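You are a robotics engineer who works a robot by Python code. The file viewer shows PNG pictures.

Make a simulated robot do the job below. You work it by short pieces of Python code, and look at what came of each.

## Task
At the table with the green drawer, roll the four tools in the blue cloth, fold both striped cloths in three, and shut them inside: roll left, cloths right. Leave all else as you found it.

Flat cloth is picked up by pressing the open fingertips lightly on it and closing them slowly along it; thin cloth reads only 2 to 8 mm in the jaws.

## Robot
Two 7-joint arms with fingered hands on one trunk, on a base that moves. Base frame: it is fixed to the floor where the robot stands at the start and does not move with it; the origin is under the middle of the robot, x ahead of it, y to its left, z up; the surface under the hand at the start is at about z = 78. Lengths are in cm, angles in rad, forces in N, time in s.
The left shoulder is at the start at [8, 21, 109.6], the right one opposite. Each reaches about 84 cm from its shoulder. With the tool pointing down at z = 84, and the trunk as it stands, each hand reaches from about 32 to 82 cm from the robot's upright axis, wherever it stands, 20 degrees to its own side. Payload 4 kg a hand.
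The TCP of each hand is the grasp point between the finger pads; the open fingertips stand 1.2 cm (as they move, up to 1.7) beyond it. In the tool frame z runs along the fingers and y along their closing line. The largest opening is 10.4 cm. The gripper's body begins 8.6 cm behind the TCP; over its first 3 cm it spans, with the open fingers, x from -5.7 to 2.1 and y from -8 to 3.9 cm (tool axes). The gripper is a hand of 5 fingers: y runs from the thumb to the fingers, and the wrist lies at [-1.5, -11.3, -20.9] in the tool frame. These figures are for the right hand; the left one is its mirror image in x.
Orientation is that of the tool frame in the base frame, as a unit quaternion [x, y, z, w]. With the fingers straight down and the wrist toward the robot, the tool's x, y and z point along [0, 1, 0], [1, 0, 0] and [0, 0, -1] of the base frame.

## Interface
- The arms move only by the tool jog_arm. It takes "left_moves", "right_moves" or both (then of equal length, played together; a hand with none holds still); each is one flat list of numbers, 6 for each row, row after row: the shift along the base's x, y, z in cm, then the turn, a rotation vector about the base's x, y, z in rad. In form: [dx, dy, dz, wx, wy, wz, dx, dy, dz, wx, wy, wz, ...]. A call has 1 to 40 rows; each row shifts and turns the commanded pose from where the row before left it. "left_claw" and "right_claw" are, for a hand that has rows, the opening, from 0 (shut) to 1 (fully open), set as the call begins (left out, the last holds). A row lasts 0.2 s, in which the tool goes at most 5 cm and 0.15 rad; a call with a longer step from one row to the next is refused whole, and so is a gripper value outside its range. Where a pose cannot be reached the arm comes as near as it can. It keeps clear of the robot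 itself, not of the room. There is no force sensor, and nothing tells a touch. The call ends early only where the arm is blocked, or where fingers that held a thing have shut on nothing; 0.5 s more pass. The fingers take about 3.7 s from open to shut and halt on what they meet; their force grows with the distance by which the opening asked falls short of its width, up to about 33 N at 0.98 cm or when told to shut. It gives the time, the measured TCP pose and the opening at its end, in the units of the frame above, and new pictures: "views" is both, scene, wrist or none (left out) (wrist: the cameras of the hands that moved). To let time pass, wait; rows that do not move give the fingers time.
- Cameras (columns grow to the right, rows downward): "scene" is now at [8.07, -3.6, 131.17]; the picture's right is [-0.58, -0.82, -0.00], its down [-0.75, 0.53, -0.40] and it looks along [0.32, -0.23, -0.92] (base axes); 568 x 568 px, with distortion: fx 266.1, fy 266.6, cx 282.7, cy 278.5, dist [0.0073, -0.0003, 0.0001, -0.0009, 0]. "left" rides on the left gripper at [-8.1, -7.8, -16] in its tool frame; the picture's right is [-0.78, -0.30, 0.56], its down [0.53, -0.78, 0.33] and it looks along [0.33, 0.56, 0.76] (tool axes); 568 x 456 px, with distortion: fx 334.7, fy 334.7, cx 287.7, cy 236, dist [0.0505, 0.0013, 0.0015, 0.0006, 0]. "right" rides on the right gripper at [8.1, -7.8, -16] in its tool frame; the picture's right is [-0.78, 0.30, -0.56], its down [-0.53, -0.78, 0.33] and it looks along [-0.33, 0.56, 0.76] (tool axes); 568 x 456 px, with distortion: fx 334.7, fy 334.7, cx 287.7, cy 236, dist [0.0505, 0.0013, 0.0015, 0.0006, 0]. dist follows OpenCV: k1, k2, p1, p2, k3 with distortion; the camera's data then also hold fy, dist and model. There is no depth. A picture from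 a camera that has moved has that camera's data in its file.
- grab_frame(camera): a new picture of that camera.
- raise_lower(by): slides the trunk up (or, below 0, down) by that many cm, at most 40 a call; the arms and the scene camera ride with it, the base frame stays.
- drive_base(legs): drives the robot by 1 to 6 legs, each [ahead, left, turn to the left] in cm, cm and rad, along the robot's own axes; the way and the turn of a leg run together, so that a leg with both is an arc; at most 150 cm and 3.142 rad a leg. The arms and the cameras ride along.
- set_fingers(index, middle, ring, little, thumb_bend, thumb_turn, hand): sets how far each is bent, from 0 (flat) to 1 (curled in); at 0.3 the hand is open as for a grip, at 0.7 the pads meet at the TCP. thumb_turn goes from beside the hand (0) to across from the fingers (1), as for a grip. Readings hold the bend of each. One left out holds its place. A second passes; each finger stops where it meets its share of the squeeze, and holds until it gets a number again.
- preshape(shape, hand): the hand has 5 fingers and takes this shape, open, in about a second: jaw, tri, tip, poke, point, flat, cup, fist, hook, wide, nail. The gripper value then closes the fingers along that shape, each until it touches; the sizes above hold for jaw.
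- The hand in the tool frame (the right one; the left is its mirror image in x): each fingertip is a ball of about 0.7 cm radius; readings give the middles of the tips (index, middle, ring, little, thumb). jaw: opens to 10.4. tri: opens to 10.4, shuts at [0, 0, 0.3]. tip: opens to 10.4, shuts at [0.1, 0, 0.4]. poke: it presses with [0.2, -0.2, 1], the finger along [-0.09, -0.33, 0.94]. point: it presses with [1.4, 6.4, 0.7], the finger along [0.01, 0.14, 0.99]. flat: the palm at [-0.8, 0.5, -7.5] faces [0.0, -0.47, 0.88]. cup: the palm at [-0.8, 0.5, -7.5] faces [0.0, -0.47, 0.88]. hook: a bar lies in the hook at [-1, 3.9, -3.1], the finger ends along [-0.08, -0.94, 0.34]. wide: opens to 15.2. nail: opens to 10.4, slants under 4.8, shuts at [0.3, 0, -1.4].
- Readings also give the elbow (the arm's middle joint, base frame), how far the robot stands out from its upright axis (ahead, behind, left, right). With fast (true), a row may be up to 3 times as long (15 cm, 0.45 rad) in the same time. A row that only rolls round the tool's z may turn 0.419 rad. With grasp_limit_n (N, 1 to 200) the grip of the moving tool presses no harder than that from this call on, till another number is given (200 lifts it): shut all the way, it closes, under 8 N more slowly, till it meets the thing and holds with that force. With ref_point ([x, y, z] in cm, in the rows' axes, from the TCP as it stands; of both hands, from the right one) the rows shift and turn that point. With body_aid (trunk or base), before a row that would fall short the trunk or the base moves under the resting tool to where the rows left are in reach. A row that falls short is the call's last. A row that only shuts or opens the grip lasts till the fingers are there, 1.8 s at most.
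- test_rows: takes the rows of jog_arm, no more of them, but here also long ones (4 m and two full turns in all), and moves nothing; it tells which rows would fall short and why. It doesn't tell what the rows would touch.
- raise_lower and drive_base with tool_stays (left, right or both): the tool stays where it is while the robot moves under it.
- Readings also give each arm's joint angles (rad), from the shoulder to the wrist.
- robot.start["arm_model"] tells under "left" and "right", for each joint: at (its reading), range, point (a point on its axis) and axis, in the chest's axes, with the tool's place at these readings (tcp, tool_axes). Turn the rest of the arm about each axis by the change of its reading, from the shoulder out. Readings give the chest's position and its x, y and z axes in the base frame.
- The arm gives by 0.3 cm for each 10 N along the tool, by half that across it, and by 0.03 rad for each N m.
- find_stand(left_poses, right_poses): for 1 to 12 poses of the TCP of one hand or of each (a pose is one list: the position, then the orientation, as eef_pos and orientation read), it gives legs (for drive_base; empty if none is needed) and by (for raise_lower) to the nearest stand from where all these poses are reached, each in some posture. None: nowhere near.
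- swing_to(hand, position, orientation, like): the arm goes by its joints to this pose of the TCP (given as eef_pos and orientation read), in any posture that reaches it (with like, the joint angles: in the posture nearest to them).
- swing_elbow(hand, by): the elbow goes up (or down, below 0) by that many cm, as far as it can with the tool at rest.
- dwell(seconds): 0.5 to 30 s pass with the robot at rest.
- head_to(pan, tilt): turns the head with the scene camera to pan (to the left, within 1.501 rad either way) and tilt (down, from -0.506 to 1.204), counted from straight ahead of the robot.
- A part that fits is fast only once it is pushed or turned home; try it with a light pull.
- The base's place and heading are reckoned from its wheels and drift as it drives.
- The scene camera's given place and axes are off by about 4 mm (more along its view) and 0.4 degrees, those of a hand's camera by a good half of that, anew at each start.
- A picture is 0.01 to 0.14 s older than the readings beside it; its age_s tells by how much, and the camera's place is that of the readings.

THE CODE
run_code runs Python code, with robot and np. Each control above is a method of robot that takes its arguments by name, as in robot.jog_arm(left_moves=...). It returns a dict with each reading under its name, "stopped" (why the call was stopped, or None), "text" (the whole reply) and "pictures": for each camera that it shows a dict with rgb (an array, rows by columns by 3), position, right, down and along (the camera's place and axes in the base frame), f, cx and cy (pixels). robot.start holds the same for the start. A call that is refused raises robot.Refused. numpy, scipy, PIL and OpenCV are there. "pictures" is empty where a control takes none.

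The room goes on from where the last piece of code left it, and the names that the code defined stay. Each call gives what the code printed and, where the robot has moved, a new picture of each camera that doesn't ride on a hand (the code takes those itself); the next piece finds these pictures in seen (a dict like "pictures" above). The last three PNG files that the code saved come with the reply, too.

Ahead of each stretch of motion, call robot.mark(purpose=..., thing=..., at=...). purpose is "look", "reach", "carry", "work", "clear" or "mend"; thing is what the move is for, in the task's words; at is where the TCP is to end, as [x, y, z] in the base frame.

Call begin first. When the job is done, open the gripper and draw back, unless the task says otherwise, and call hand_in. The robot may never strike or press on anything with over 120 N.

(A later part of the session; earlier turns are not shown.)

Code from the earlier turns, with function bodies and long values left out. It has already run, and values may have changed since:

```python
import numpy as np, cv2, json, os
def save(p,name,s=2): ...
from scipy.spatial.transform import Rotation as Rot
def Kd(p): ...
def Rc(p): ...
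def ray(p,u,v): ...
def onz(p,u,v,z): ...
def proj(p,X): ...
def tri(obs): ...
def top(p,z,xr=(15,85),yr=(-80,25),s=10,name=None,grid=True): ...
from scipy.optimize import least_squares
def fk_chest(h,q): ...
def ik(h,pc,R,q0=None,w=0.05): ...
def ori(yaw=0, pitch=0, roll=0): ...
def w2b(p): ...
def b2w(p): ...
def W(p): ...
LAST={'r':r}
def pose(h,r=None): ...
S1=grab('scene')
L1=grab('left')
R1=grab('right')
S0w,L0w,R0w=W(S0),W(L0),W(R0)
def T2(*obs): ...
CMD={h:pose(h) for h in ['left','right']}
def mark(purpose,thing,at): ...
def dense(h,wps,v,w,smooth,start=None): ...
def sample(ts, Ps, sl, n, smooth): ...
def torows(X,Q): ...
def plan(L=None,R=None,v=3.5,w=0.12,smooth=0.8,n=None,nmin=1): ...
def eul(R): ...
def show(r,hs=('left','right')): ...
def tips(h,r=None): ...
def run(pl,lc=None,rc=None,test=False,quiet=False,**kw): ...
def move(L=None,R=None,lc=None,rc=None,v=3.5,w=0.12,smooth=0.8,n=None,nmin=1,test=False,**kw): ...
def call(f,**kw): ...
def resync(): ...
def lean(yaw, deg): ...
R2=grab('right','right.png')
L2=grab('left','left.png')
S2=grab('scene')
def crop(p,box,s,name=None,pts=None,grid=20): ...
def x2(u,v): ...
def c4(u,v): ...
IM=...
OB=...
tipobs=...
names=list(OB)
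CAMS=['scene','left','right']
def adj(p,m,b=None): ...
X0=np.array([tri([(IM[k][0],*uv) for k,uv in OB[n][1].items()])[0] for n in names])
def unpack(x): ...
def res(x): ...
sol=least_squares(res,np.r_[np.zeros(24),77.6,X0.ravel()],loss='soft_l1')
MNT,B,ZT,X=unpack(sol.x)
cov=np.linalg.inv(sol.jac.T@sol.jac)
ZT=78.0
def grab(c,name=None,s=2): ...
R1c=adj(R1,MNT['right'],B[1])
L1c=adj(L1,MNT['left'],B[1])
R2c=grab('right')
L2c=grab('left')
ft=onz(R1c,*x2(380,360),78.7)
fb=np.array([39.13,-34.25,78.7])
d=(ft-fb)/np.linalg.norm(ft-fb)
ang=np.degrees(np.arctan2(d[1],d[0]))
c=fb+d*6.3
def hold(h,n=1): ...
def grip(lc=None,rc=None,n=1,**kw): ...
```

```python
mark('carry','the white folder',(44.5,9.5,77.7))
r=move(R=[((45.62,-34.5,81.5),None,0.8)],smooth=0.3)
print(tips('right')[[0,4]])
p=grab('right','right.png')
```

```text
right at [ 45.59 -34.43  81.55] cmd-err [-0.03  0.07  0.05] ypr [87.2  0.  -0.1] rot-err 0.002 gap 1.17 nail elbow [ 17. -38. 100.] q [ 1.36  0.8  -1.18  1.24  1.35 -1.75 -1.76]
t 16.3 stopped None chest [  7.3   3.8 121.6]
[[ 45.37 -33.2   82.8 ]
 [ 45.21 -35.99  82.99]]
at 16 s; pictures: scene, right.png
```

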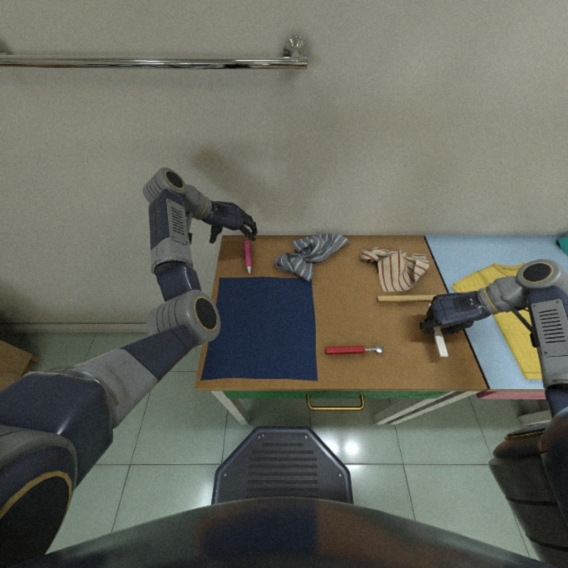

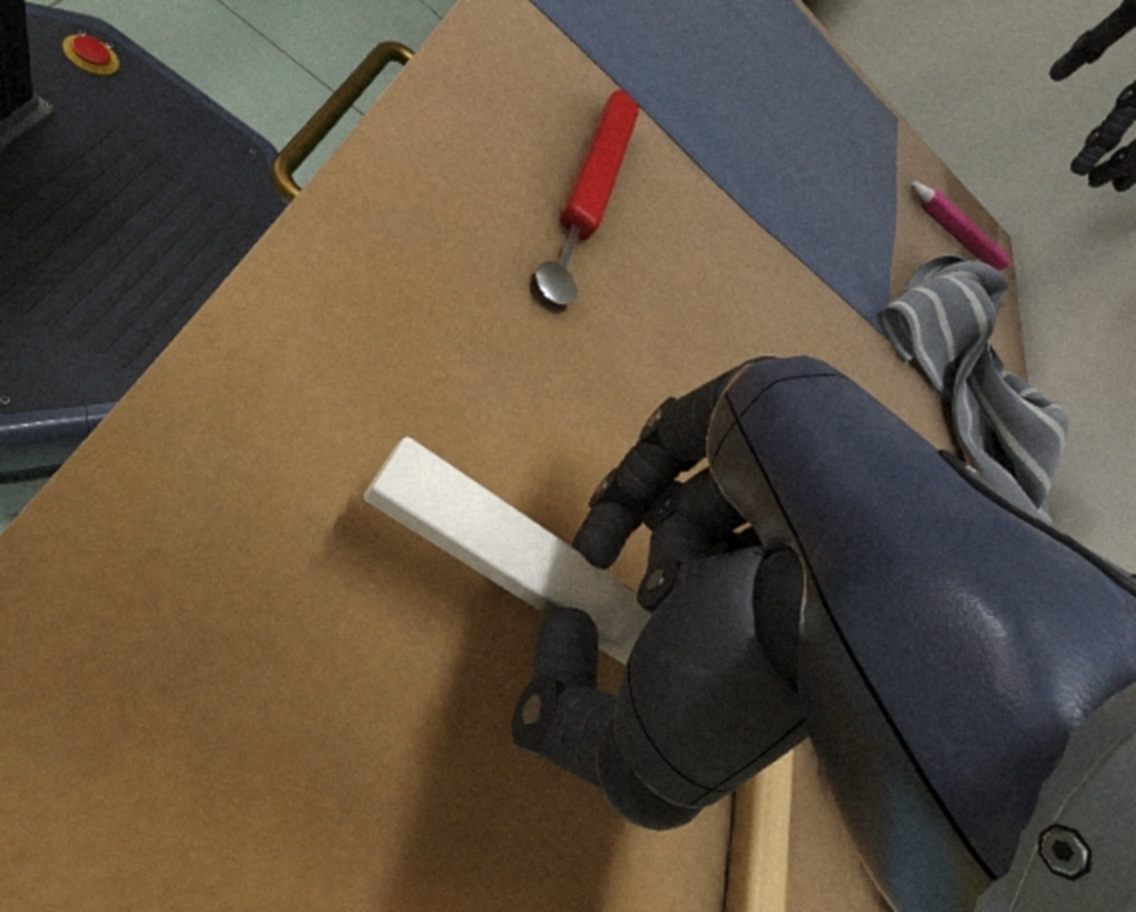

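```python
wp=[((45.5,-28,84),ori(75)),((45.3,4,83.5),ori(5)),((45.3,9.7,81),ori(0)),((45.3,9.7,77.7),None,1.0)]
move(R=wp,test=True)
print(LAST['r']['text'])
```

```text
19 rows: every row is in reach
right fingertips at the last pose, as now bent (base frame): [[47.2, -6.3, 79.1], [45.3, -6.9, 83.5], [44.4, -8.3, 84.2], [44.0, -9.4, 84.7], [44.5, -5.3, 79.3]]
time: 16.3
left_eef_pos: [73.81, -7.4, 88.0]
left_orientation: [0.986, -0.103, 0.129, 0.014]
left_finger_gap: 10.37
left_shape: jaw
left_bend: [0.3, 0.3, 0.3, 0.3, 0.3, 0.97]
left_fingertips: [[-0.66, 5.83, 0.34], [1.13, 5.9, 0.45], [2.78, 5.97, 0.07], [4.24, 5.65, -1.89], [0.02, -5.87, 0.29]]
left_joint angles: [-0.138, 0.944, 0.538, 0.86, 0.243, -1.552, -1.737]
left_elbow: [42.7, 6.4, 102.6]
right_eef_pos: [31.21, -47.85, 81.55]
right_orientation: [0.196, 0.981, 0.0, 0.001]
right_finger_gap: 1.17
right_shape: nail
right_bend: [0.73, 0.99, 1.0, 1.0, 0.5, 1.0]
right_fingertips: [[0.28, 1.22, -1.25], [-0.91, -0.36, -5.66], [-2.56, -0.6, -6.46], [-3.71, -0.58, -6.86], [0.3, -1.58, -1.44]]
right_joint angles: [1.363, 0.796, -1.175, 1.241, 1.354, -1.751, -1.759]
right_elbow: [3.4, -41.6, 100.1]
right joints allow a turn about the tool's z of: [2.618, -1.745]
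trunk travel left (down, up): [-59.1, 24.9]
robot x, y, heading: [7.63, 1.46, -0.351]
stands out: [70.0, 27.0, 31.0, 55.0]
chest position: [8.16, 1.06, 121.59]
chest axes: [[0.9391, -0.3436, -0.0027], [0.3436, 0.9391, 0.001], [0.0022, -0.0019, 1.0]]
head pan, tilt: [0.002, 0.951]
at 16 s; pictures: scene
```

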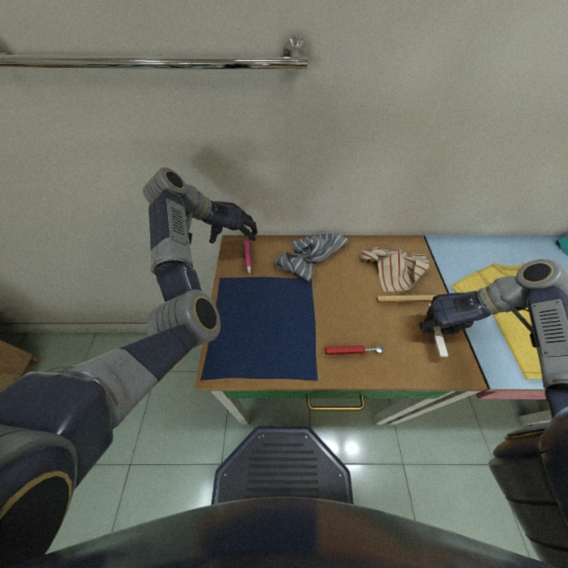

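```python
r=move(R=wp)
r=grip(rc=2.8)
mark('reach','the wooden stick',(56.8,-32.5,82))
r=move(R=[((45.3,9.7,80.5),None,1.5),((47,0,84),None),((56.8,-28,84.5),ori(1)),((56.8,-32.5,82.5),None)],rc=3.0)
p=grab('right','right.png'); S=grab('scene'); top(S,78.5,xr=(30,85),yr=(-48,27),s=13,name='t.png'); top(p,79.5,xr=(50,66),yr=(-45,-20),s=40,name='tr.png')
```

```text
right at [45.22  9.84 77.77] cmd-err [-0.08  0.14  0.07] ypr [ 0.  -0.2 -0. ] rot-err 0.003 gap 1.16 nail elbow [ 12. -12.  92.] q [ 1.36 -0.24 -2.14  1.6  -0.65 -1.26  0.79]
t 21.1 stopped None chest [  7.3   4.  121.6]
right at [45.21  9.78 77.81] cmd-err [-0.09  0.08  0.11] ypr [ 0.  -0.2 -0. ] rot-err 0.003 gap 2.83 nail elbow [ 12. -12.  92.] q [ 1.36 -0.24 -2.14  1.6  -0.65 -1.26  0.79]
t 22.6 stopped None chest [  7.3   3.9 121.6]
right at [ 56.73 -32.39  82.56] cmd-err [-0.07  0.11  0.06] ypr [ 1.  -0.2  0.1] rot-err 0.004 gap 3.02 nail elbow [ 16. -31.  95.] q [ 1.32  0.52 -1.14  1.59  0.58 -1.16 -0.16]
t 27.7 stopped None chest [  7.3   3.8 121.6]
at 28 s; pictures: scene, right.png, t.png, tr.png
```

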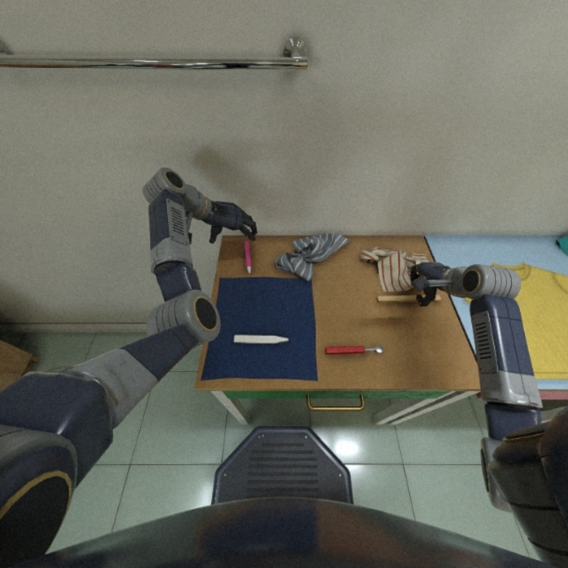

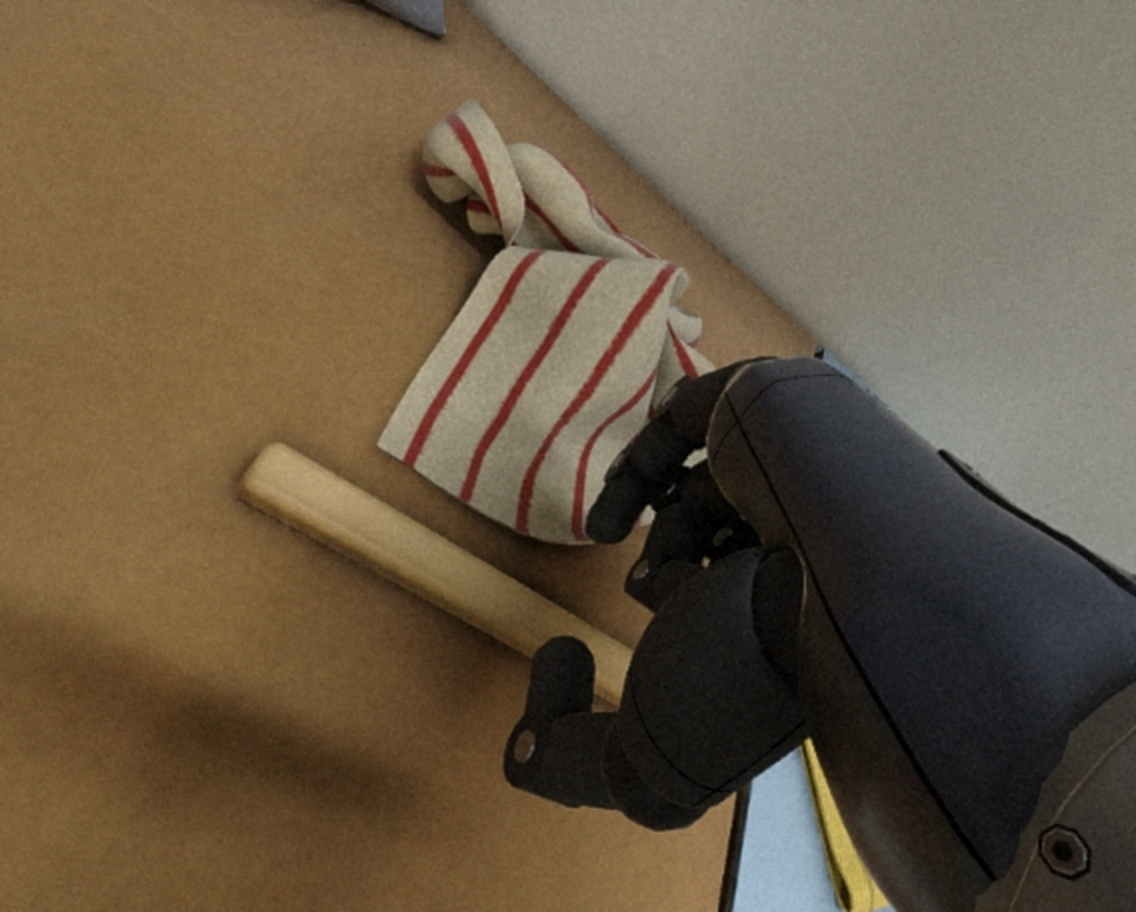

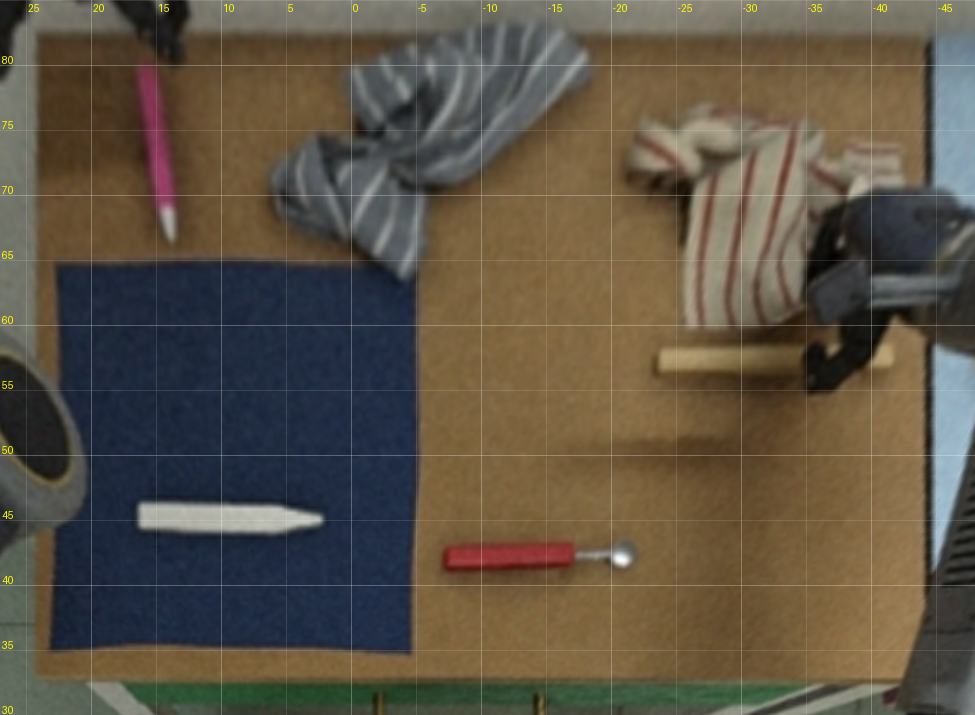

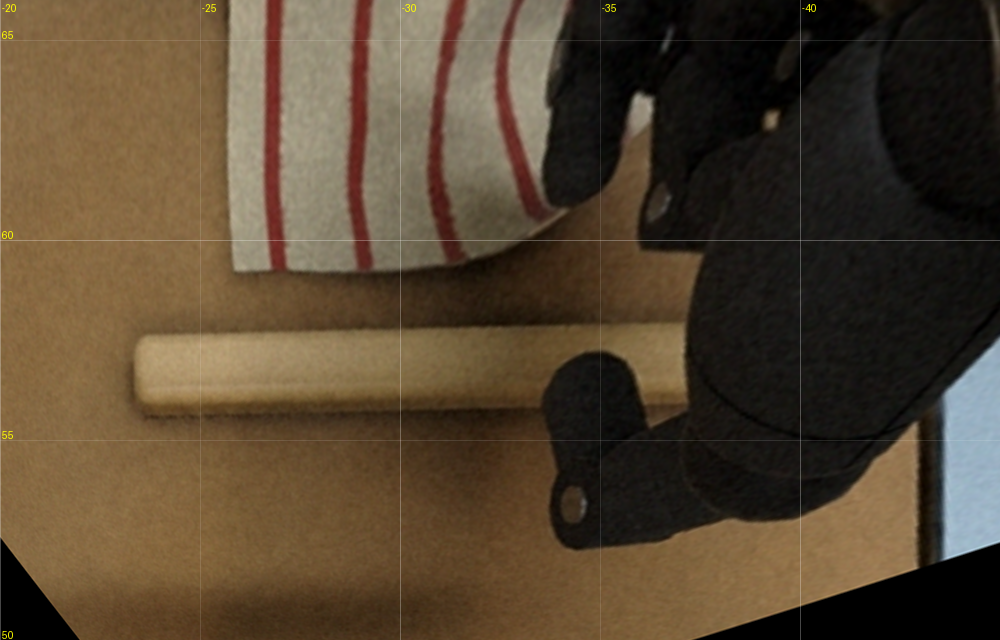

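```python
mark('reach','the wooden stick',(57.25,-32.65,77.5))
r=move(R=[((57.25,-32.65,79),ori(1.2),1.5),((57.25,-32.65,77.5),None,0.8)],smooth=0.5)
r=grip(rc=0,grasp_limit_n=7); print(tips('right')[[0,4]])
mark('carry','the wooden stick',(43.4,9.0,78.3))
r=move(R=[((57.2,-32.65,81.5),None,0.9)],smooth=0.3)
p=grab('right','right.png')
```

```text
right at [ 57.18 -32.55  77.53] cmd-err [-0.07  0.1   0.03] ypr [ 1.1 -0.2  0.1] rot-err 0.004 gap 3.02 nail elbow [ 16. -30.  94.] q [ 1.31  0.46 -1.15  1.46  0.56 -1.02 -0.23]
t 29.3 stopped None chest [  7.3   3.8 121.6]
right at [ 57.17 -32.55  77.6 ] cmd-err [-0.08  0.1   0.1 ] ypr [ 1.  -0.2  0.1] rot-err 0.005 gap 1.25 nail elbow [ 16. -30.  94.] q [ 1.32  0.46 -1.15  1.46  0.56 -1.02 -0.23]
t 30.8 stopped None chest [  7.3   3.8 121.6]
[[ 58.39 -32.28  78.87]
 [ 55.51 -32.2   79.04]]
right at [ 57.12 -32.58  81.58] cmd-err [-0.08  0.07  0.08] ypr [ 1.  -0.2  0.1] rot-err 0.005 gap 1.2 nail elbow [ 17. -31.  95.] q [ 1.31  0.52 -1.14  1.56  0.58 -1.13 -0.17]
t 32.4 stopped None chest [  7.3   3.8 121.6]
at 32 s; pictures: scene, right.png
```

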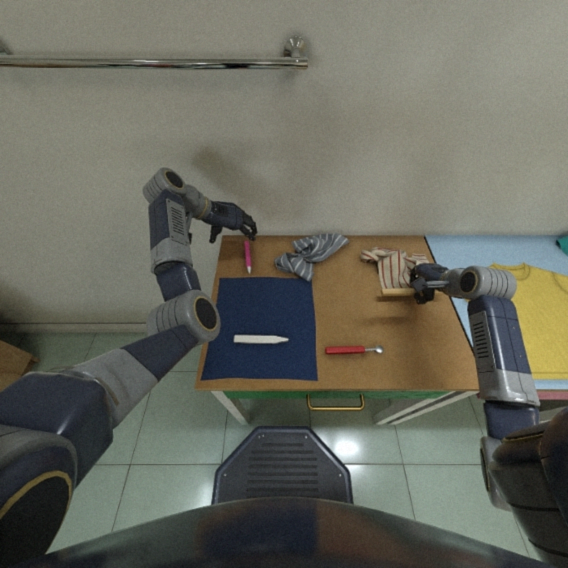

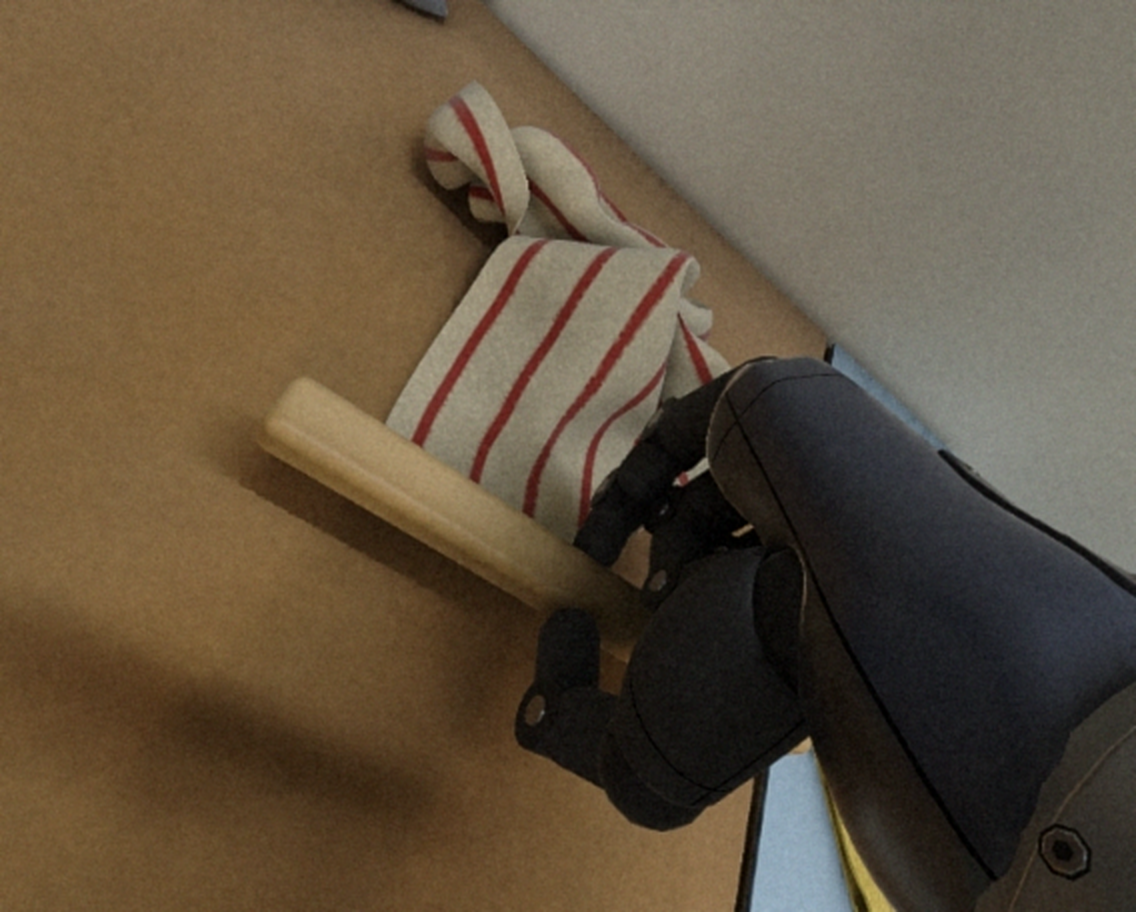

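```python
r=move(R=[((55,-27,83.5),ori(0.5)),((43.5,3,83.5),ori(0)),((43.45,8.8,81),ori(0)),((43.45,8.8,78.25),None,1.0)])
r=grip(rc=2.6)
mark('reach','the red tracing wheel',(42.3,-13,81.5))
r=move(R=[((43.45,8.8,81),None,1.5),((43,2,83),None),((42.3,-10,83),ori(2)),((42.3,-13,81.5),None)],rc=2.9)
p=grab('right','right.png'); top(p,79.1,xr=(33,55),yr=(-24,24),s=25,name='tr.png');S=grab('scene'); top(S,79,xr=(30,60),yr=(-25,27),s=20,name='t.png')
```

```text
right at [43.31  8.86 78.32] cmd-err [-0.14  0.06  0.07] ypr [-0.1 -0.2 -0.1] rot-err 0.005 gap 1.2 nail elbow [ 18. -18.  92.] q [-0.25  0.13 -0.79  1.67 -0.47 -1.43  1.04]
t 38.4 stopped None chest [  7.3   3.9 121.6]
right at [43.3   8.85 78.3 ] cmd-err [-0.15  0.05  0.05] ypr [-0.1 -0.3 -0.1] rot-err 0.006 gap 2.77 nail elbow [ 18. -18.  92.] q [-0.25  0.12 -0.79  1.67 -0.46 -1.43  1.04]
t 39.7 stopped None chest [  7.3   3.9 121.6]
right at [ 42.24 -12.91  81.57] cmd-err [-0.06  0.09  0.07] ypr [ 1.8 -0.2 -0. ] rot-err 0.004 gap 2.96 nail elbow [  2. -16.  95.] q [ 0.12 -0.39 -0.2   2.15 -0.08 -1.13  0.01]
t 42.7 stopped None chest [  7.3   3.9 121.6]
at 43 s; pictures: scene, right.png, tr.png, t.png
```

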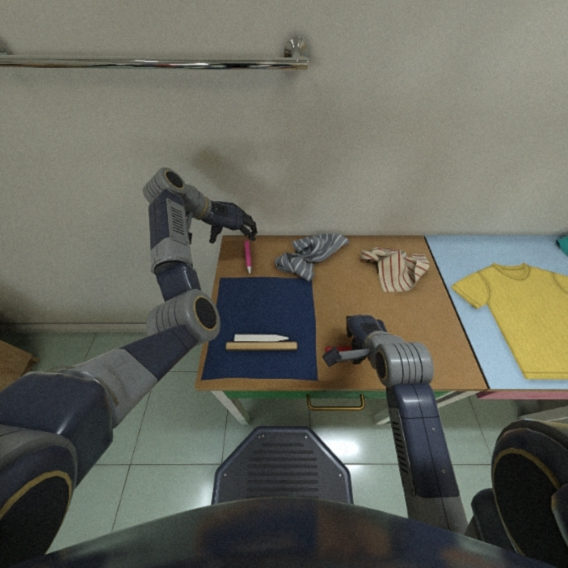

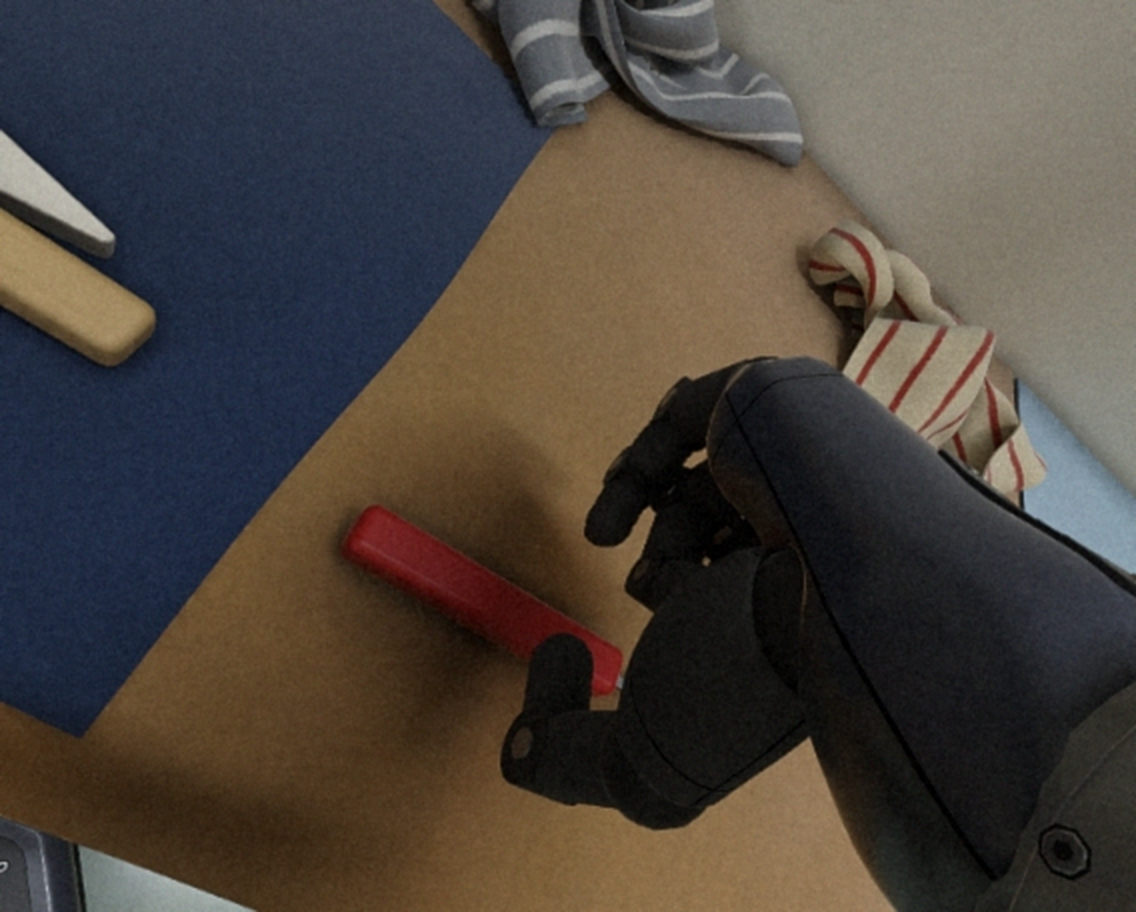

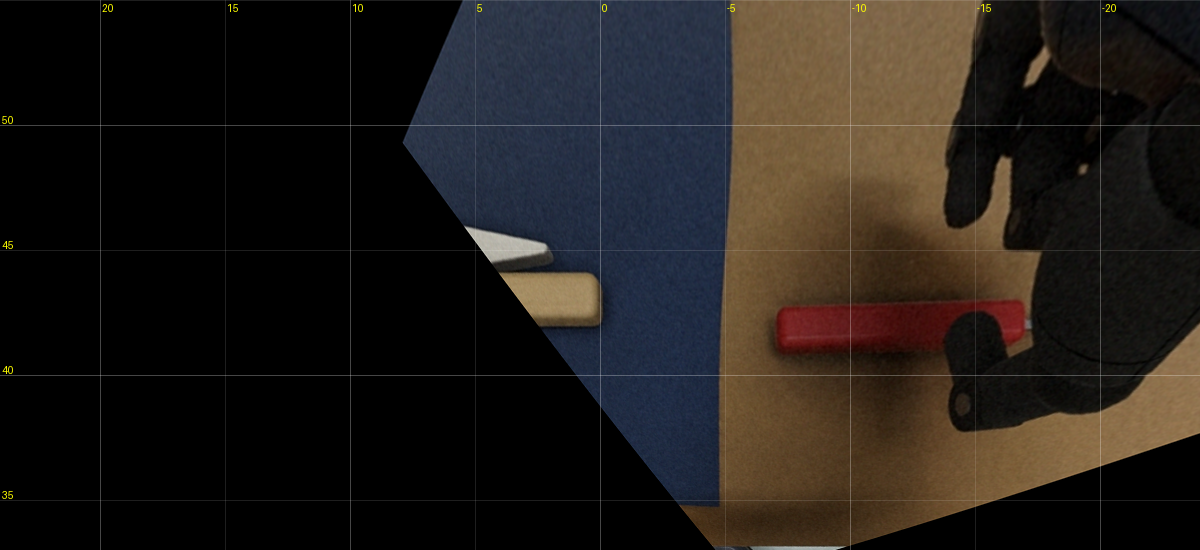

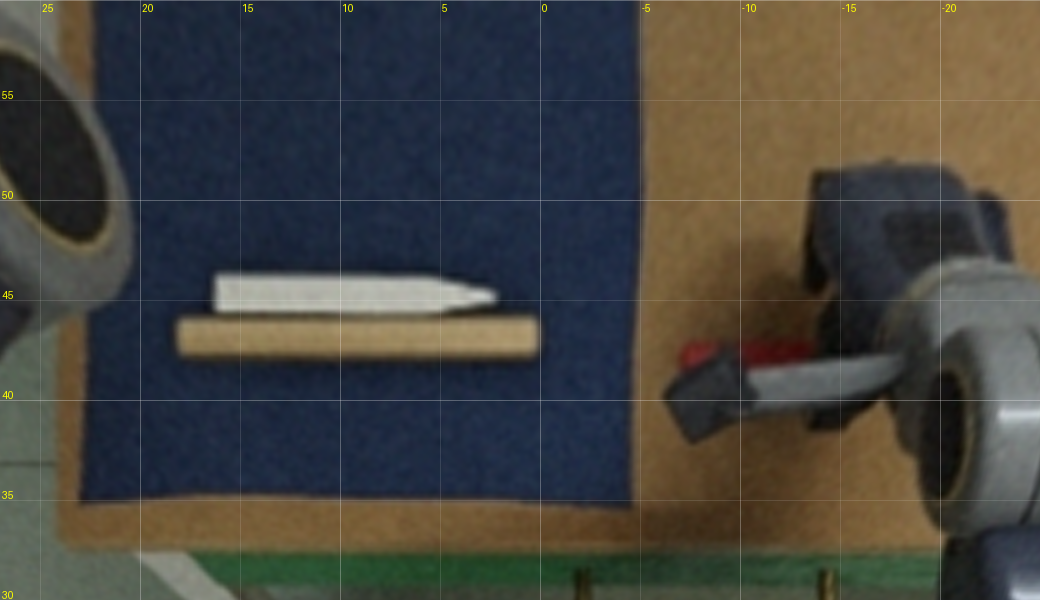

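```python
mark('reach','the red tracing wheel',(42.35,-13.1,77.4))
r=move(R=[((42.35,-13.1,79),ori(2),1.5),((42.35,-13.1,77.4),None,0.8)],smooth=0.5)
r=grip(rc=0,grasp_limit_n=7); print(tips('right')[[0,4]])
mark('carry','the red tracing wheel',(45.5,10.5,78.6))
r=move(R=[((42.35,-13.1,80.5),None,0.9),((43.5,-6,83),ori(1),3),((45.5,7,83),ori(0),3),((45.5,10.5,81),ori(0),2)],smooth=0.6)
p=grab('right','right.png');print(tips('right')[[0,4]])
```

```text
right at [ 42.22 -13.    77.5 ] cmd-err [-0.13  0.1   0.1 ] ypr [ 1.8 -0.3 -0.1] rot-err 0.006 gap 2.96 nail elbow [  1. -16.  95.] q [ 0.12 -0.42 -0.18  2.04 -0.07 -0.98  0.  ]
t 44.0 stopped None chest [  7.3   3.9 121.6]
right at [ 42.23 -13.    77.55] cmd-err [-0.12  0.1   0.15] ypr [ 1.8 -0.1  0.1] rot-err 0.003 gap 1.2 nail elbow [  1. -16.  95.] q [ 0.12 -0.42 -0.18  2.04 -0.07 -0.98  0.  ]
t 45.5 stopped None chest [  7.2   3.9 121.6]
[[ 43.47 -12.64  78.84]
 [ 40.72 -12.82  79.08]]
right at [45.45 10.52 81.09] cmd-err [-0.05  0.02  0.09] ypr [ 0.1 -0.2  0.1] rot-err 0.005 gap 1.14 nail elbow [ 22. -17.  92.] q [-0.29  0.26 -0.79  1.66 -0.37 -1.52  1.04]
t 49.5 stopped None chest [  7.3   3.9 121.6]
[[46.76 10.83 82.3 ]
 [43.96 10.76 82.62]]
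at 49 s; pictures: scene, right.png
```

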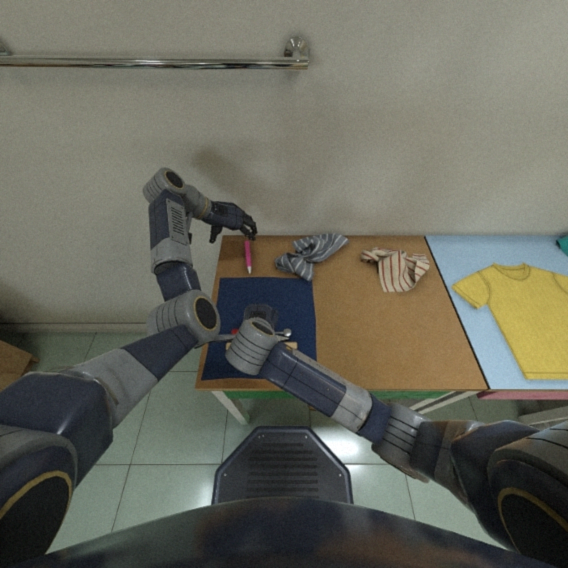

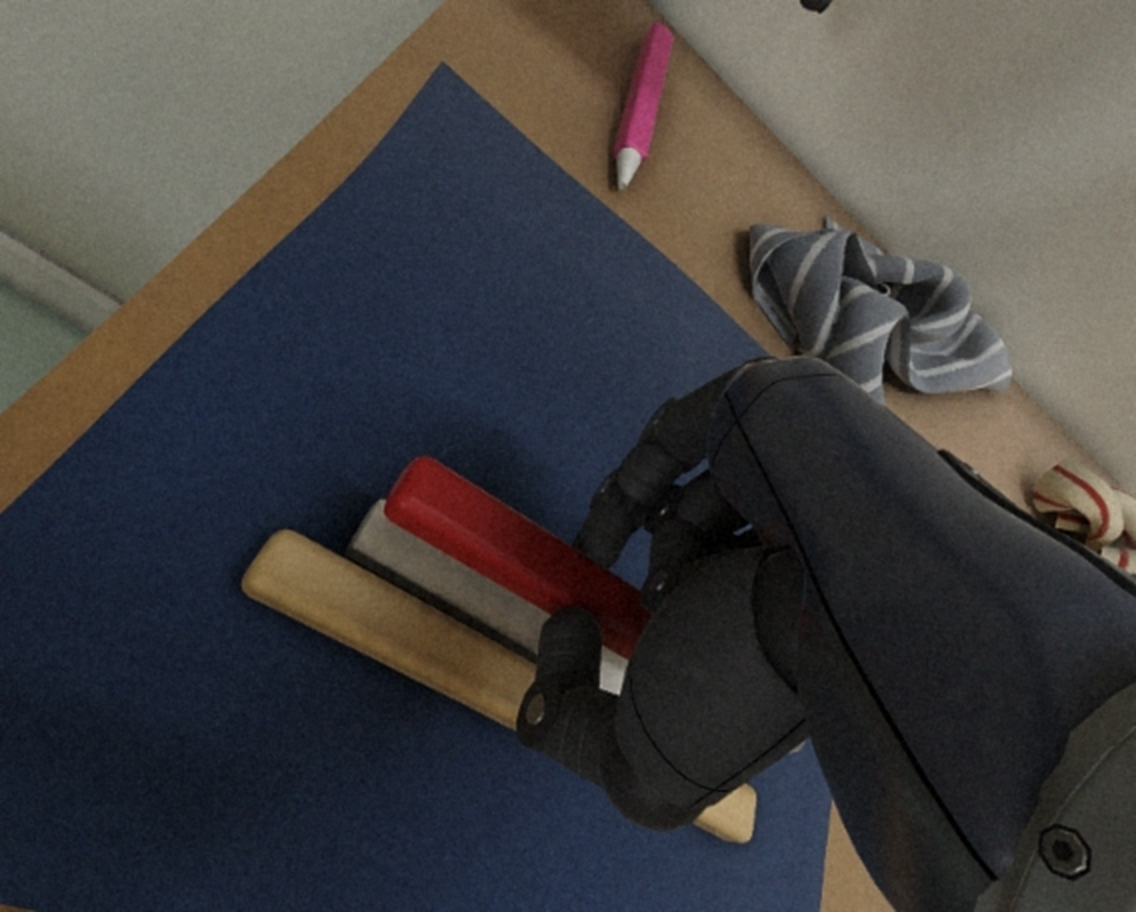

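```python
r=move(R=[((45.35,10.5,78.5),None,1.0)],smooth=0.5)
r=grip(rc=2.5)
def tcp_for(h,X,R,off=None):
    off=np.array(off if off is not None else [0.27,-0.12,-1.4])*([-1,1,1] if h=='left' else [1,1,1]); return np.array(X)-R@off
Rp=lean(-81.8,15); pp=tcp_for('left',(73.4,14.95,78.85),Rp)
mark('reach','the pink pen',pp)
r=call('preshape',shape='nail',hand='left')
r=move(R=[((45.35,10.5,81.5),None,1.5),((44,5,84),None),((39,-6,86),None)],L=[(pp+[-0.5,0,4.5],Rp)],lc=2.8,nmin=14)
p=grab('left','left.png'); top(p,79.2,xr=(62,84),yr=(5,25),s=35,name='tl.png');S=grab('scene'); top(S,79.5,xr=(30,60),yr=(-25,27),s=20,name='t.png'); print(tips('left')[[0,4]])
```

```text
right at [45.31 10.5  78.7 ] cmd-err [-0.04 -0.    0.2 ] ypr [ 0.1 -0.1  0.3] rot-err 0.006 gap 1.16 nail elbow [ 21. -17.  92.] q [-0.28  0.23 -0.79  1.6  -0.4  -1.44  1.07]
t 50.5 stopped None chest [  7.3   3.9 121.6]
right at [45.28 10.49 78.69] cmd-err [-0.07 -0.01  0.19] ypr [ 0.1 -0.3  0.2] rot-err 0.006 gap 2.89 nail elbow [ 21. -17.  92.] q [-0.28  0.23 -0.79  1.6  -0.4  -1.44  1.07]
t 51.9 stopped None chest [  7.3   3.9 121.6]
left at [73.43 14.97 82.07] cmd-err [-0.1   0.05  0.  ] ypr [-82.1   0.2  14.8] rot-err 0.007 gap 2.86 nail elbow [ 38.  20. 103.] q [-0.14  0.96  0.53  0.62  0.25 -1.32 -1.78]
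right at [38.95 -5.92 86.09] cmd-err [-0.05  0.08  0.09] ypr [ 0.1 -0.2  0.1] rot-err 0.005 gap 2.65 nail elbow [  2. -18.  94.] q [-0.01 -0.37 -0.51  2.28 -0.44 -1.35  0.4 ]
t 56.7 stopped None chest [  7.3   3.9 121.6]
[[73.24 12.75 83.37]
 [72.53 17.09 83.51]]
at 57 s; pictures: scene, left.png, tl.png, t.png
```

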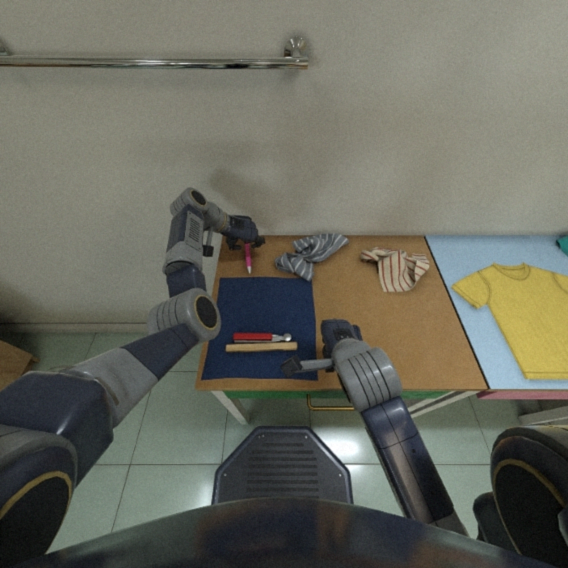

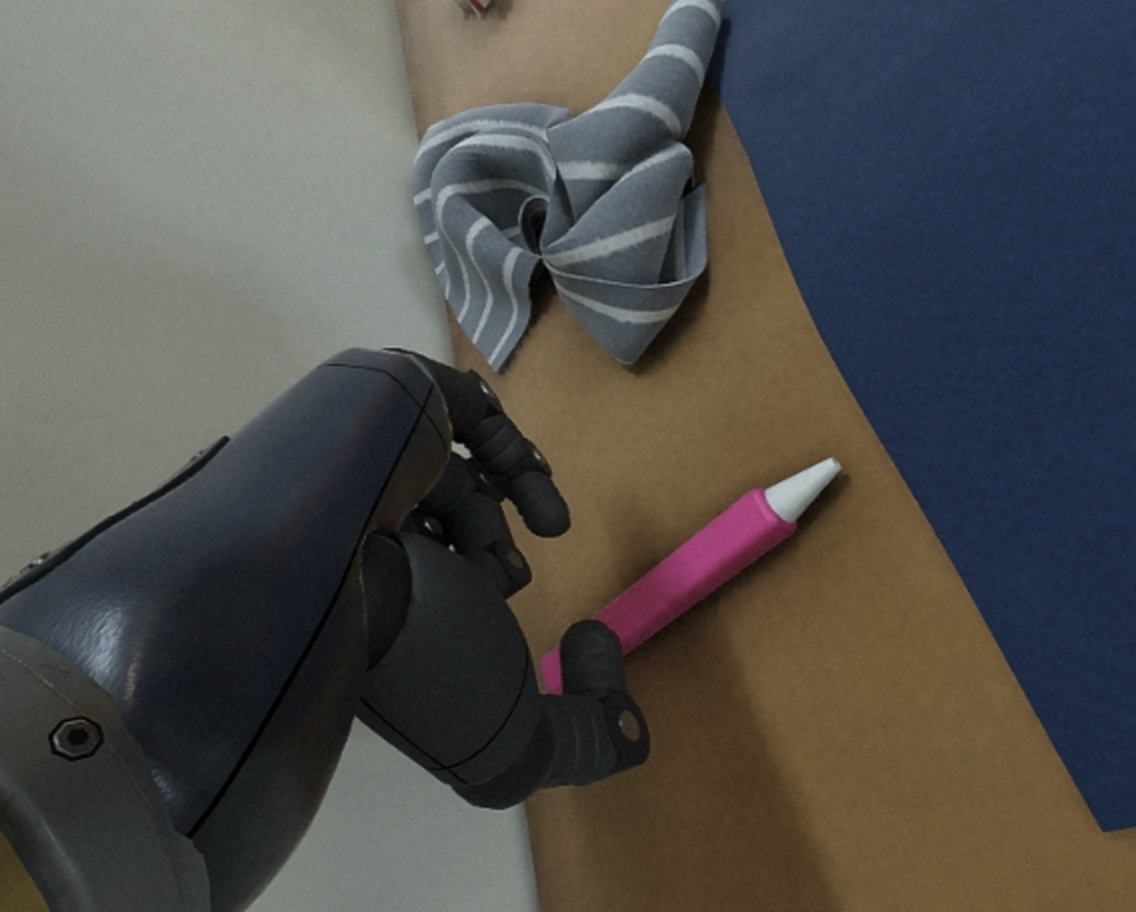

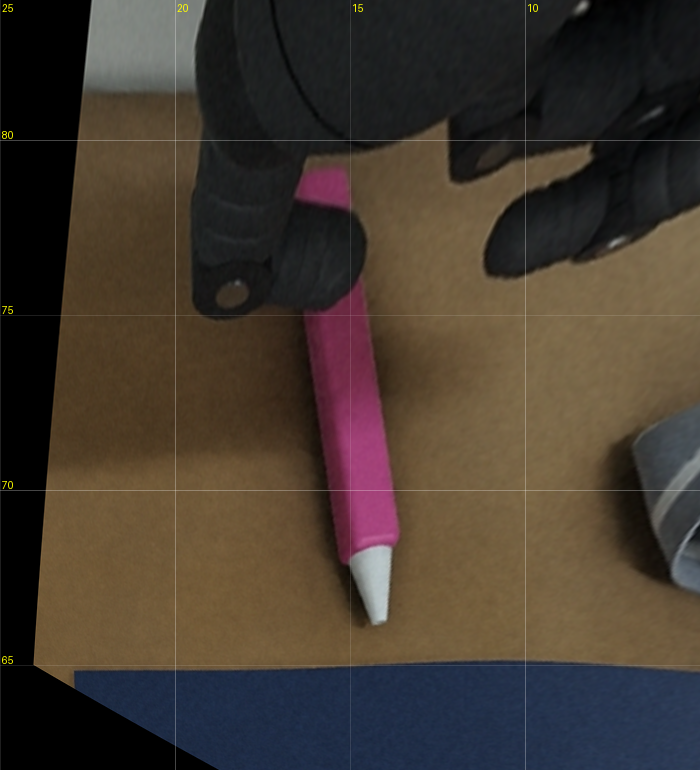

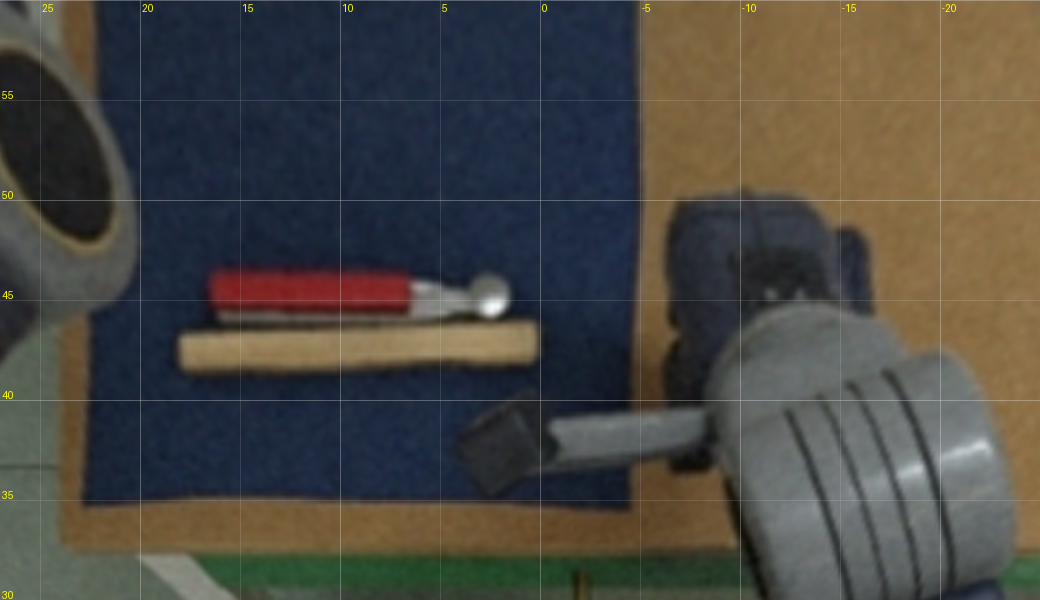

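```python
pp=tcp_for('left',(73.5,15.0,78.8),Rp)
r=move(L=[(pp+[0,0,1.2],Rp,1.5),(pp,None,0.8)],smooth=0.5)
r=grip(lc=0,grasp_limit_n=6); print(tips('left')[[0,4]])
Rq=lean(0,15); pq=tcp_for('left',(42.7,9.0,82.6),Rq)
mark('carry','the pink pen',pq-[0,0,2])
wl=[(pp+[0,0,3],Rp,0.9),(pp+[-6,0,6],lean(-70,15)),(pq+[3,0,2],lean(-5,15)),(pq,Rq,2)]
wr=[((39,-20,87),None),((39,-20,87),None)]
move(L=wl,R=wr,test=True)
```

```text
left at [74.06 15.08 77.55] cmd-err [-0.07  0.11  0.03] ypr [-82.    0.2  14.9] rot-err 0.005 gap 2.86 nail elbow [ 39.  22. 104.] q [-0.08  0.99  0.52  0.38  0.26 -1.15 -1.87]
t 58.1 stopped None chest [  7.3   3.9 121.6]
left at [74.04 15.07 77.58] cmd-err [-0.1   0.1   0.06] ypr [-82.1   0.2  14.8] rot-err 0.007 gap 0.94 nail elbow [ 39.  22. 104.] q [-0.08  0.99  0.52  0.38  0.26 -1.16 -1.87]
t 59.8 stopped None chest [  7.2   3.9 121.6]
[[73.59 13.93 78.76]
 [73.23 16.35 78.96]]
19 rows: every row is in reach
left fingertips at the last pose, as now bent (base frame): [[44.3, -6.3, 82.5], [42.9, -5.8, 86.6], [43.1, -4.4, 87.9], [43.3, -3.5, 88.7], [41.9, -5.6, 82.7]]
right fingertips at the last pose, as now bent (base frame): [[31.8, -32.5, 88.5], [29.2, -32.7, 91.8], [28.4, -34.1, 92.7], [27.9, -35.2, 93.3], [28.0, -31.1, 88.6]]
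at 60 s; pictures: scene
```

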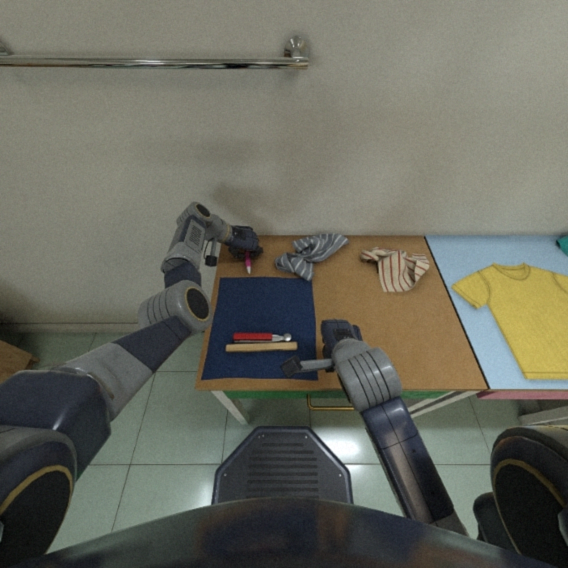

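```python
r=move(L=wl,R=wr)
pl_=grab('left','left.png'); pr_=grab('right','right.png'); print(tips('left')[[0,4]])
top(pl_,79.4,xr=(33,55),yr=(-8,26),s=30,name='tl.png')
```

```text
left at [42.7   9.71 81.36] cmd-err [-0.12  0.08  0.04] ypr [ 0.  -0.1 15.1] rot-err 0.002 gap 0.91 nail elbow [13. 28. 92.] q [-1.18 -0.04  0.31  1.89 -0.62 -1.57  0.7 ]
right at [ 38.99 -20.03  87.1 ] cmd-err [-0.01 -0.03  0.1 ] ypr [ 0.1 -0.2  0.3] rot-err 0.007 gap 2.65 nail elbow [  2. -15.  95.] q [ 0.17 -0.4   0.12  2.36  0.22 -1.34 -0.26]
t 64.0 stopped None chest [  7.1   3.8 121.6]
[[43.77  9.1  82.53]
 [41.33  9.07 82.75]]
at 64 s; pictures: scene, left.png, right.png, tl.png
```

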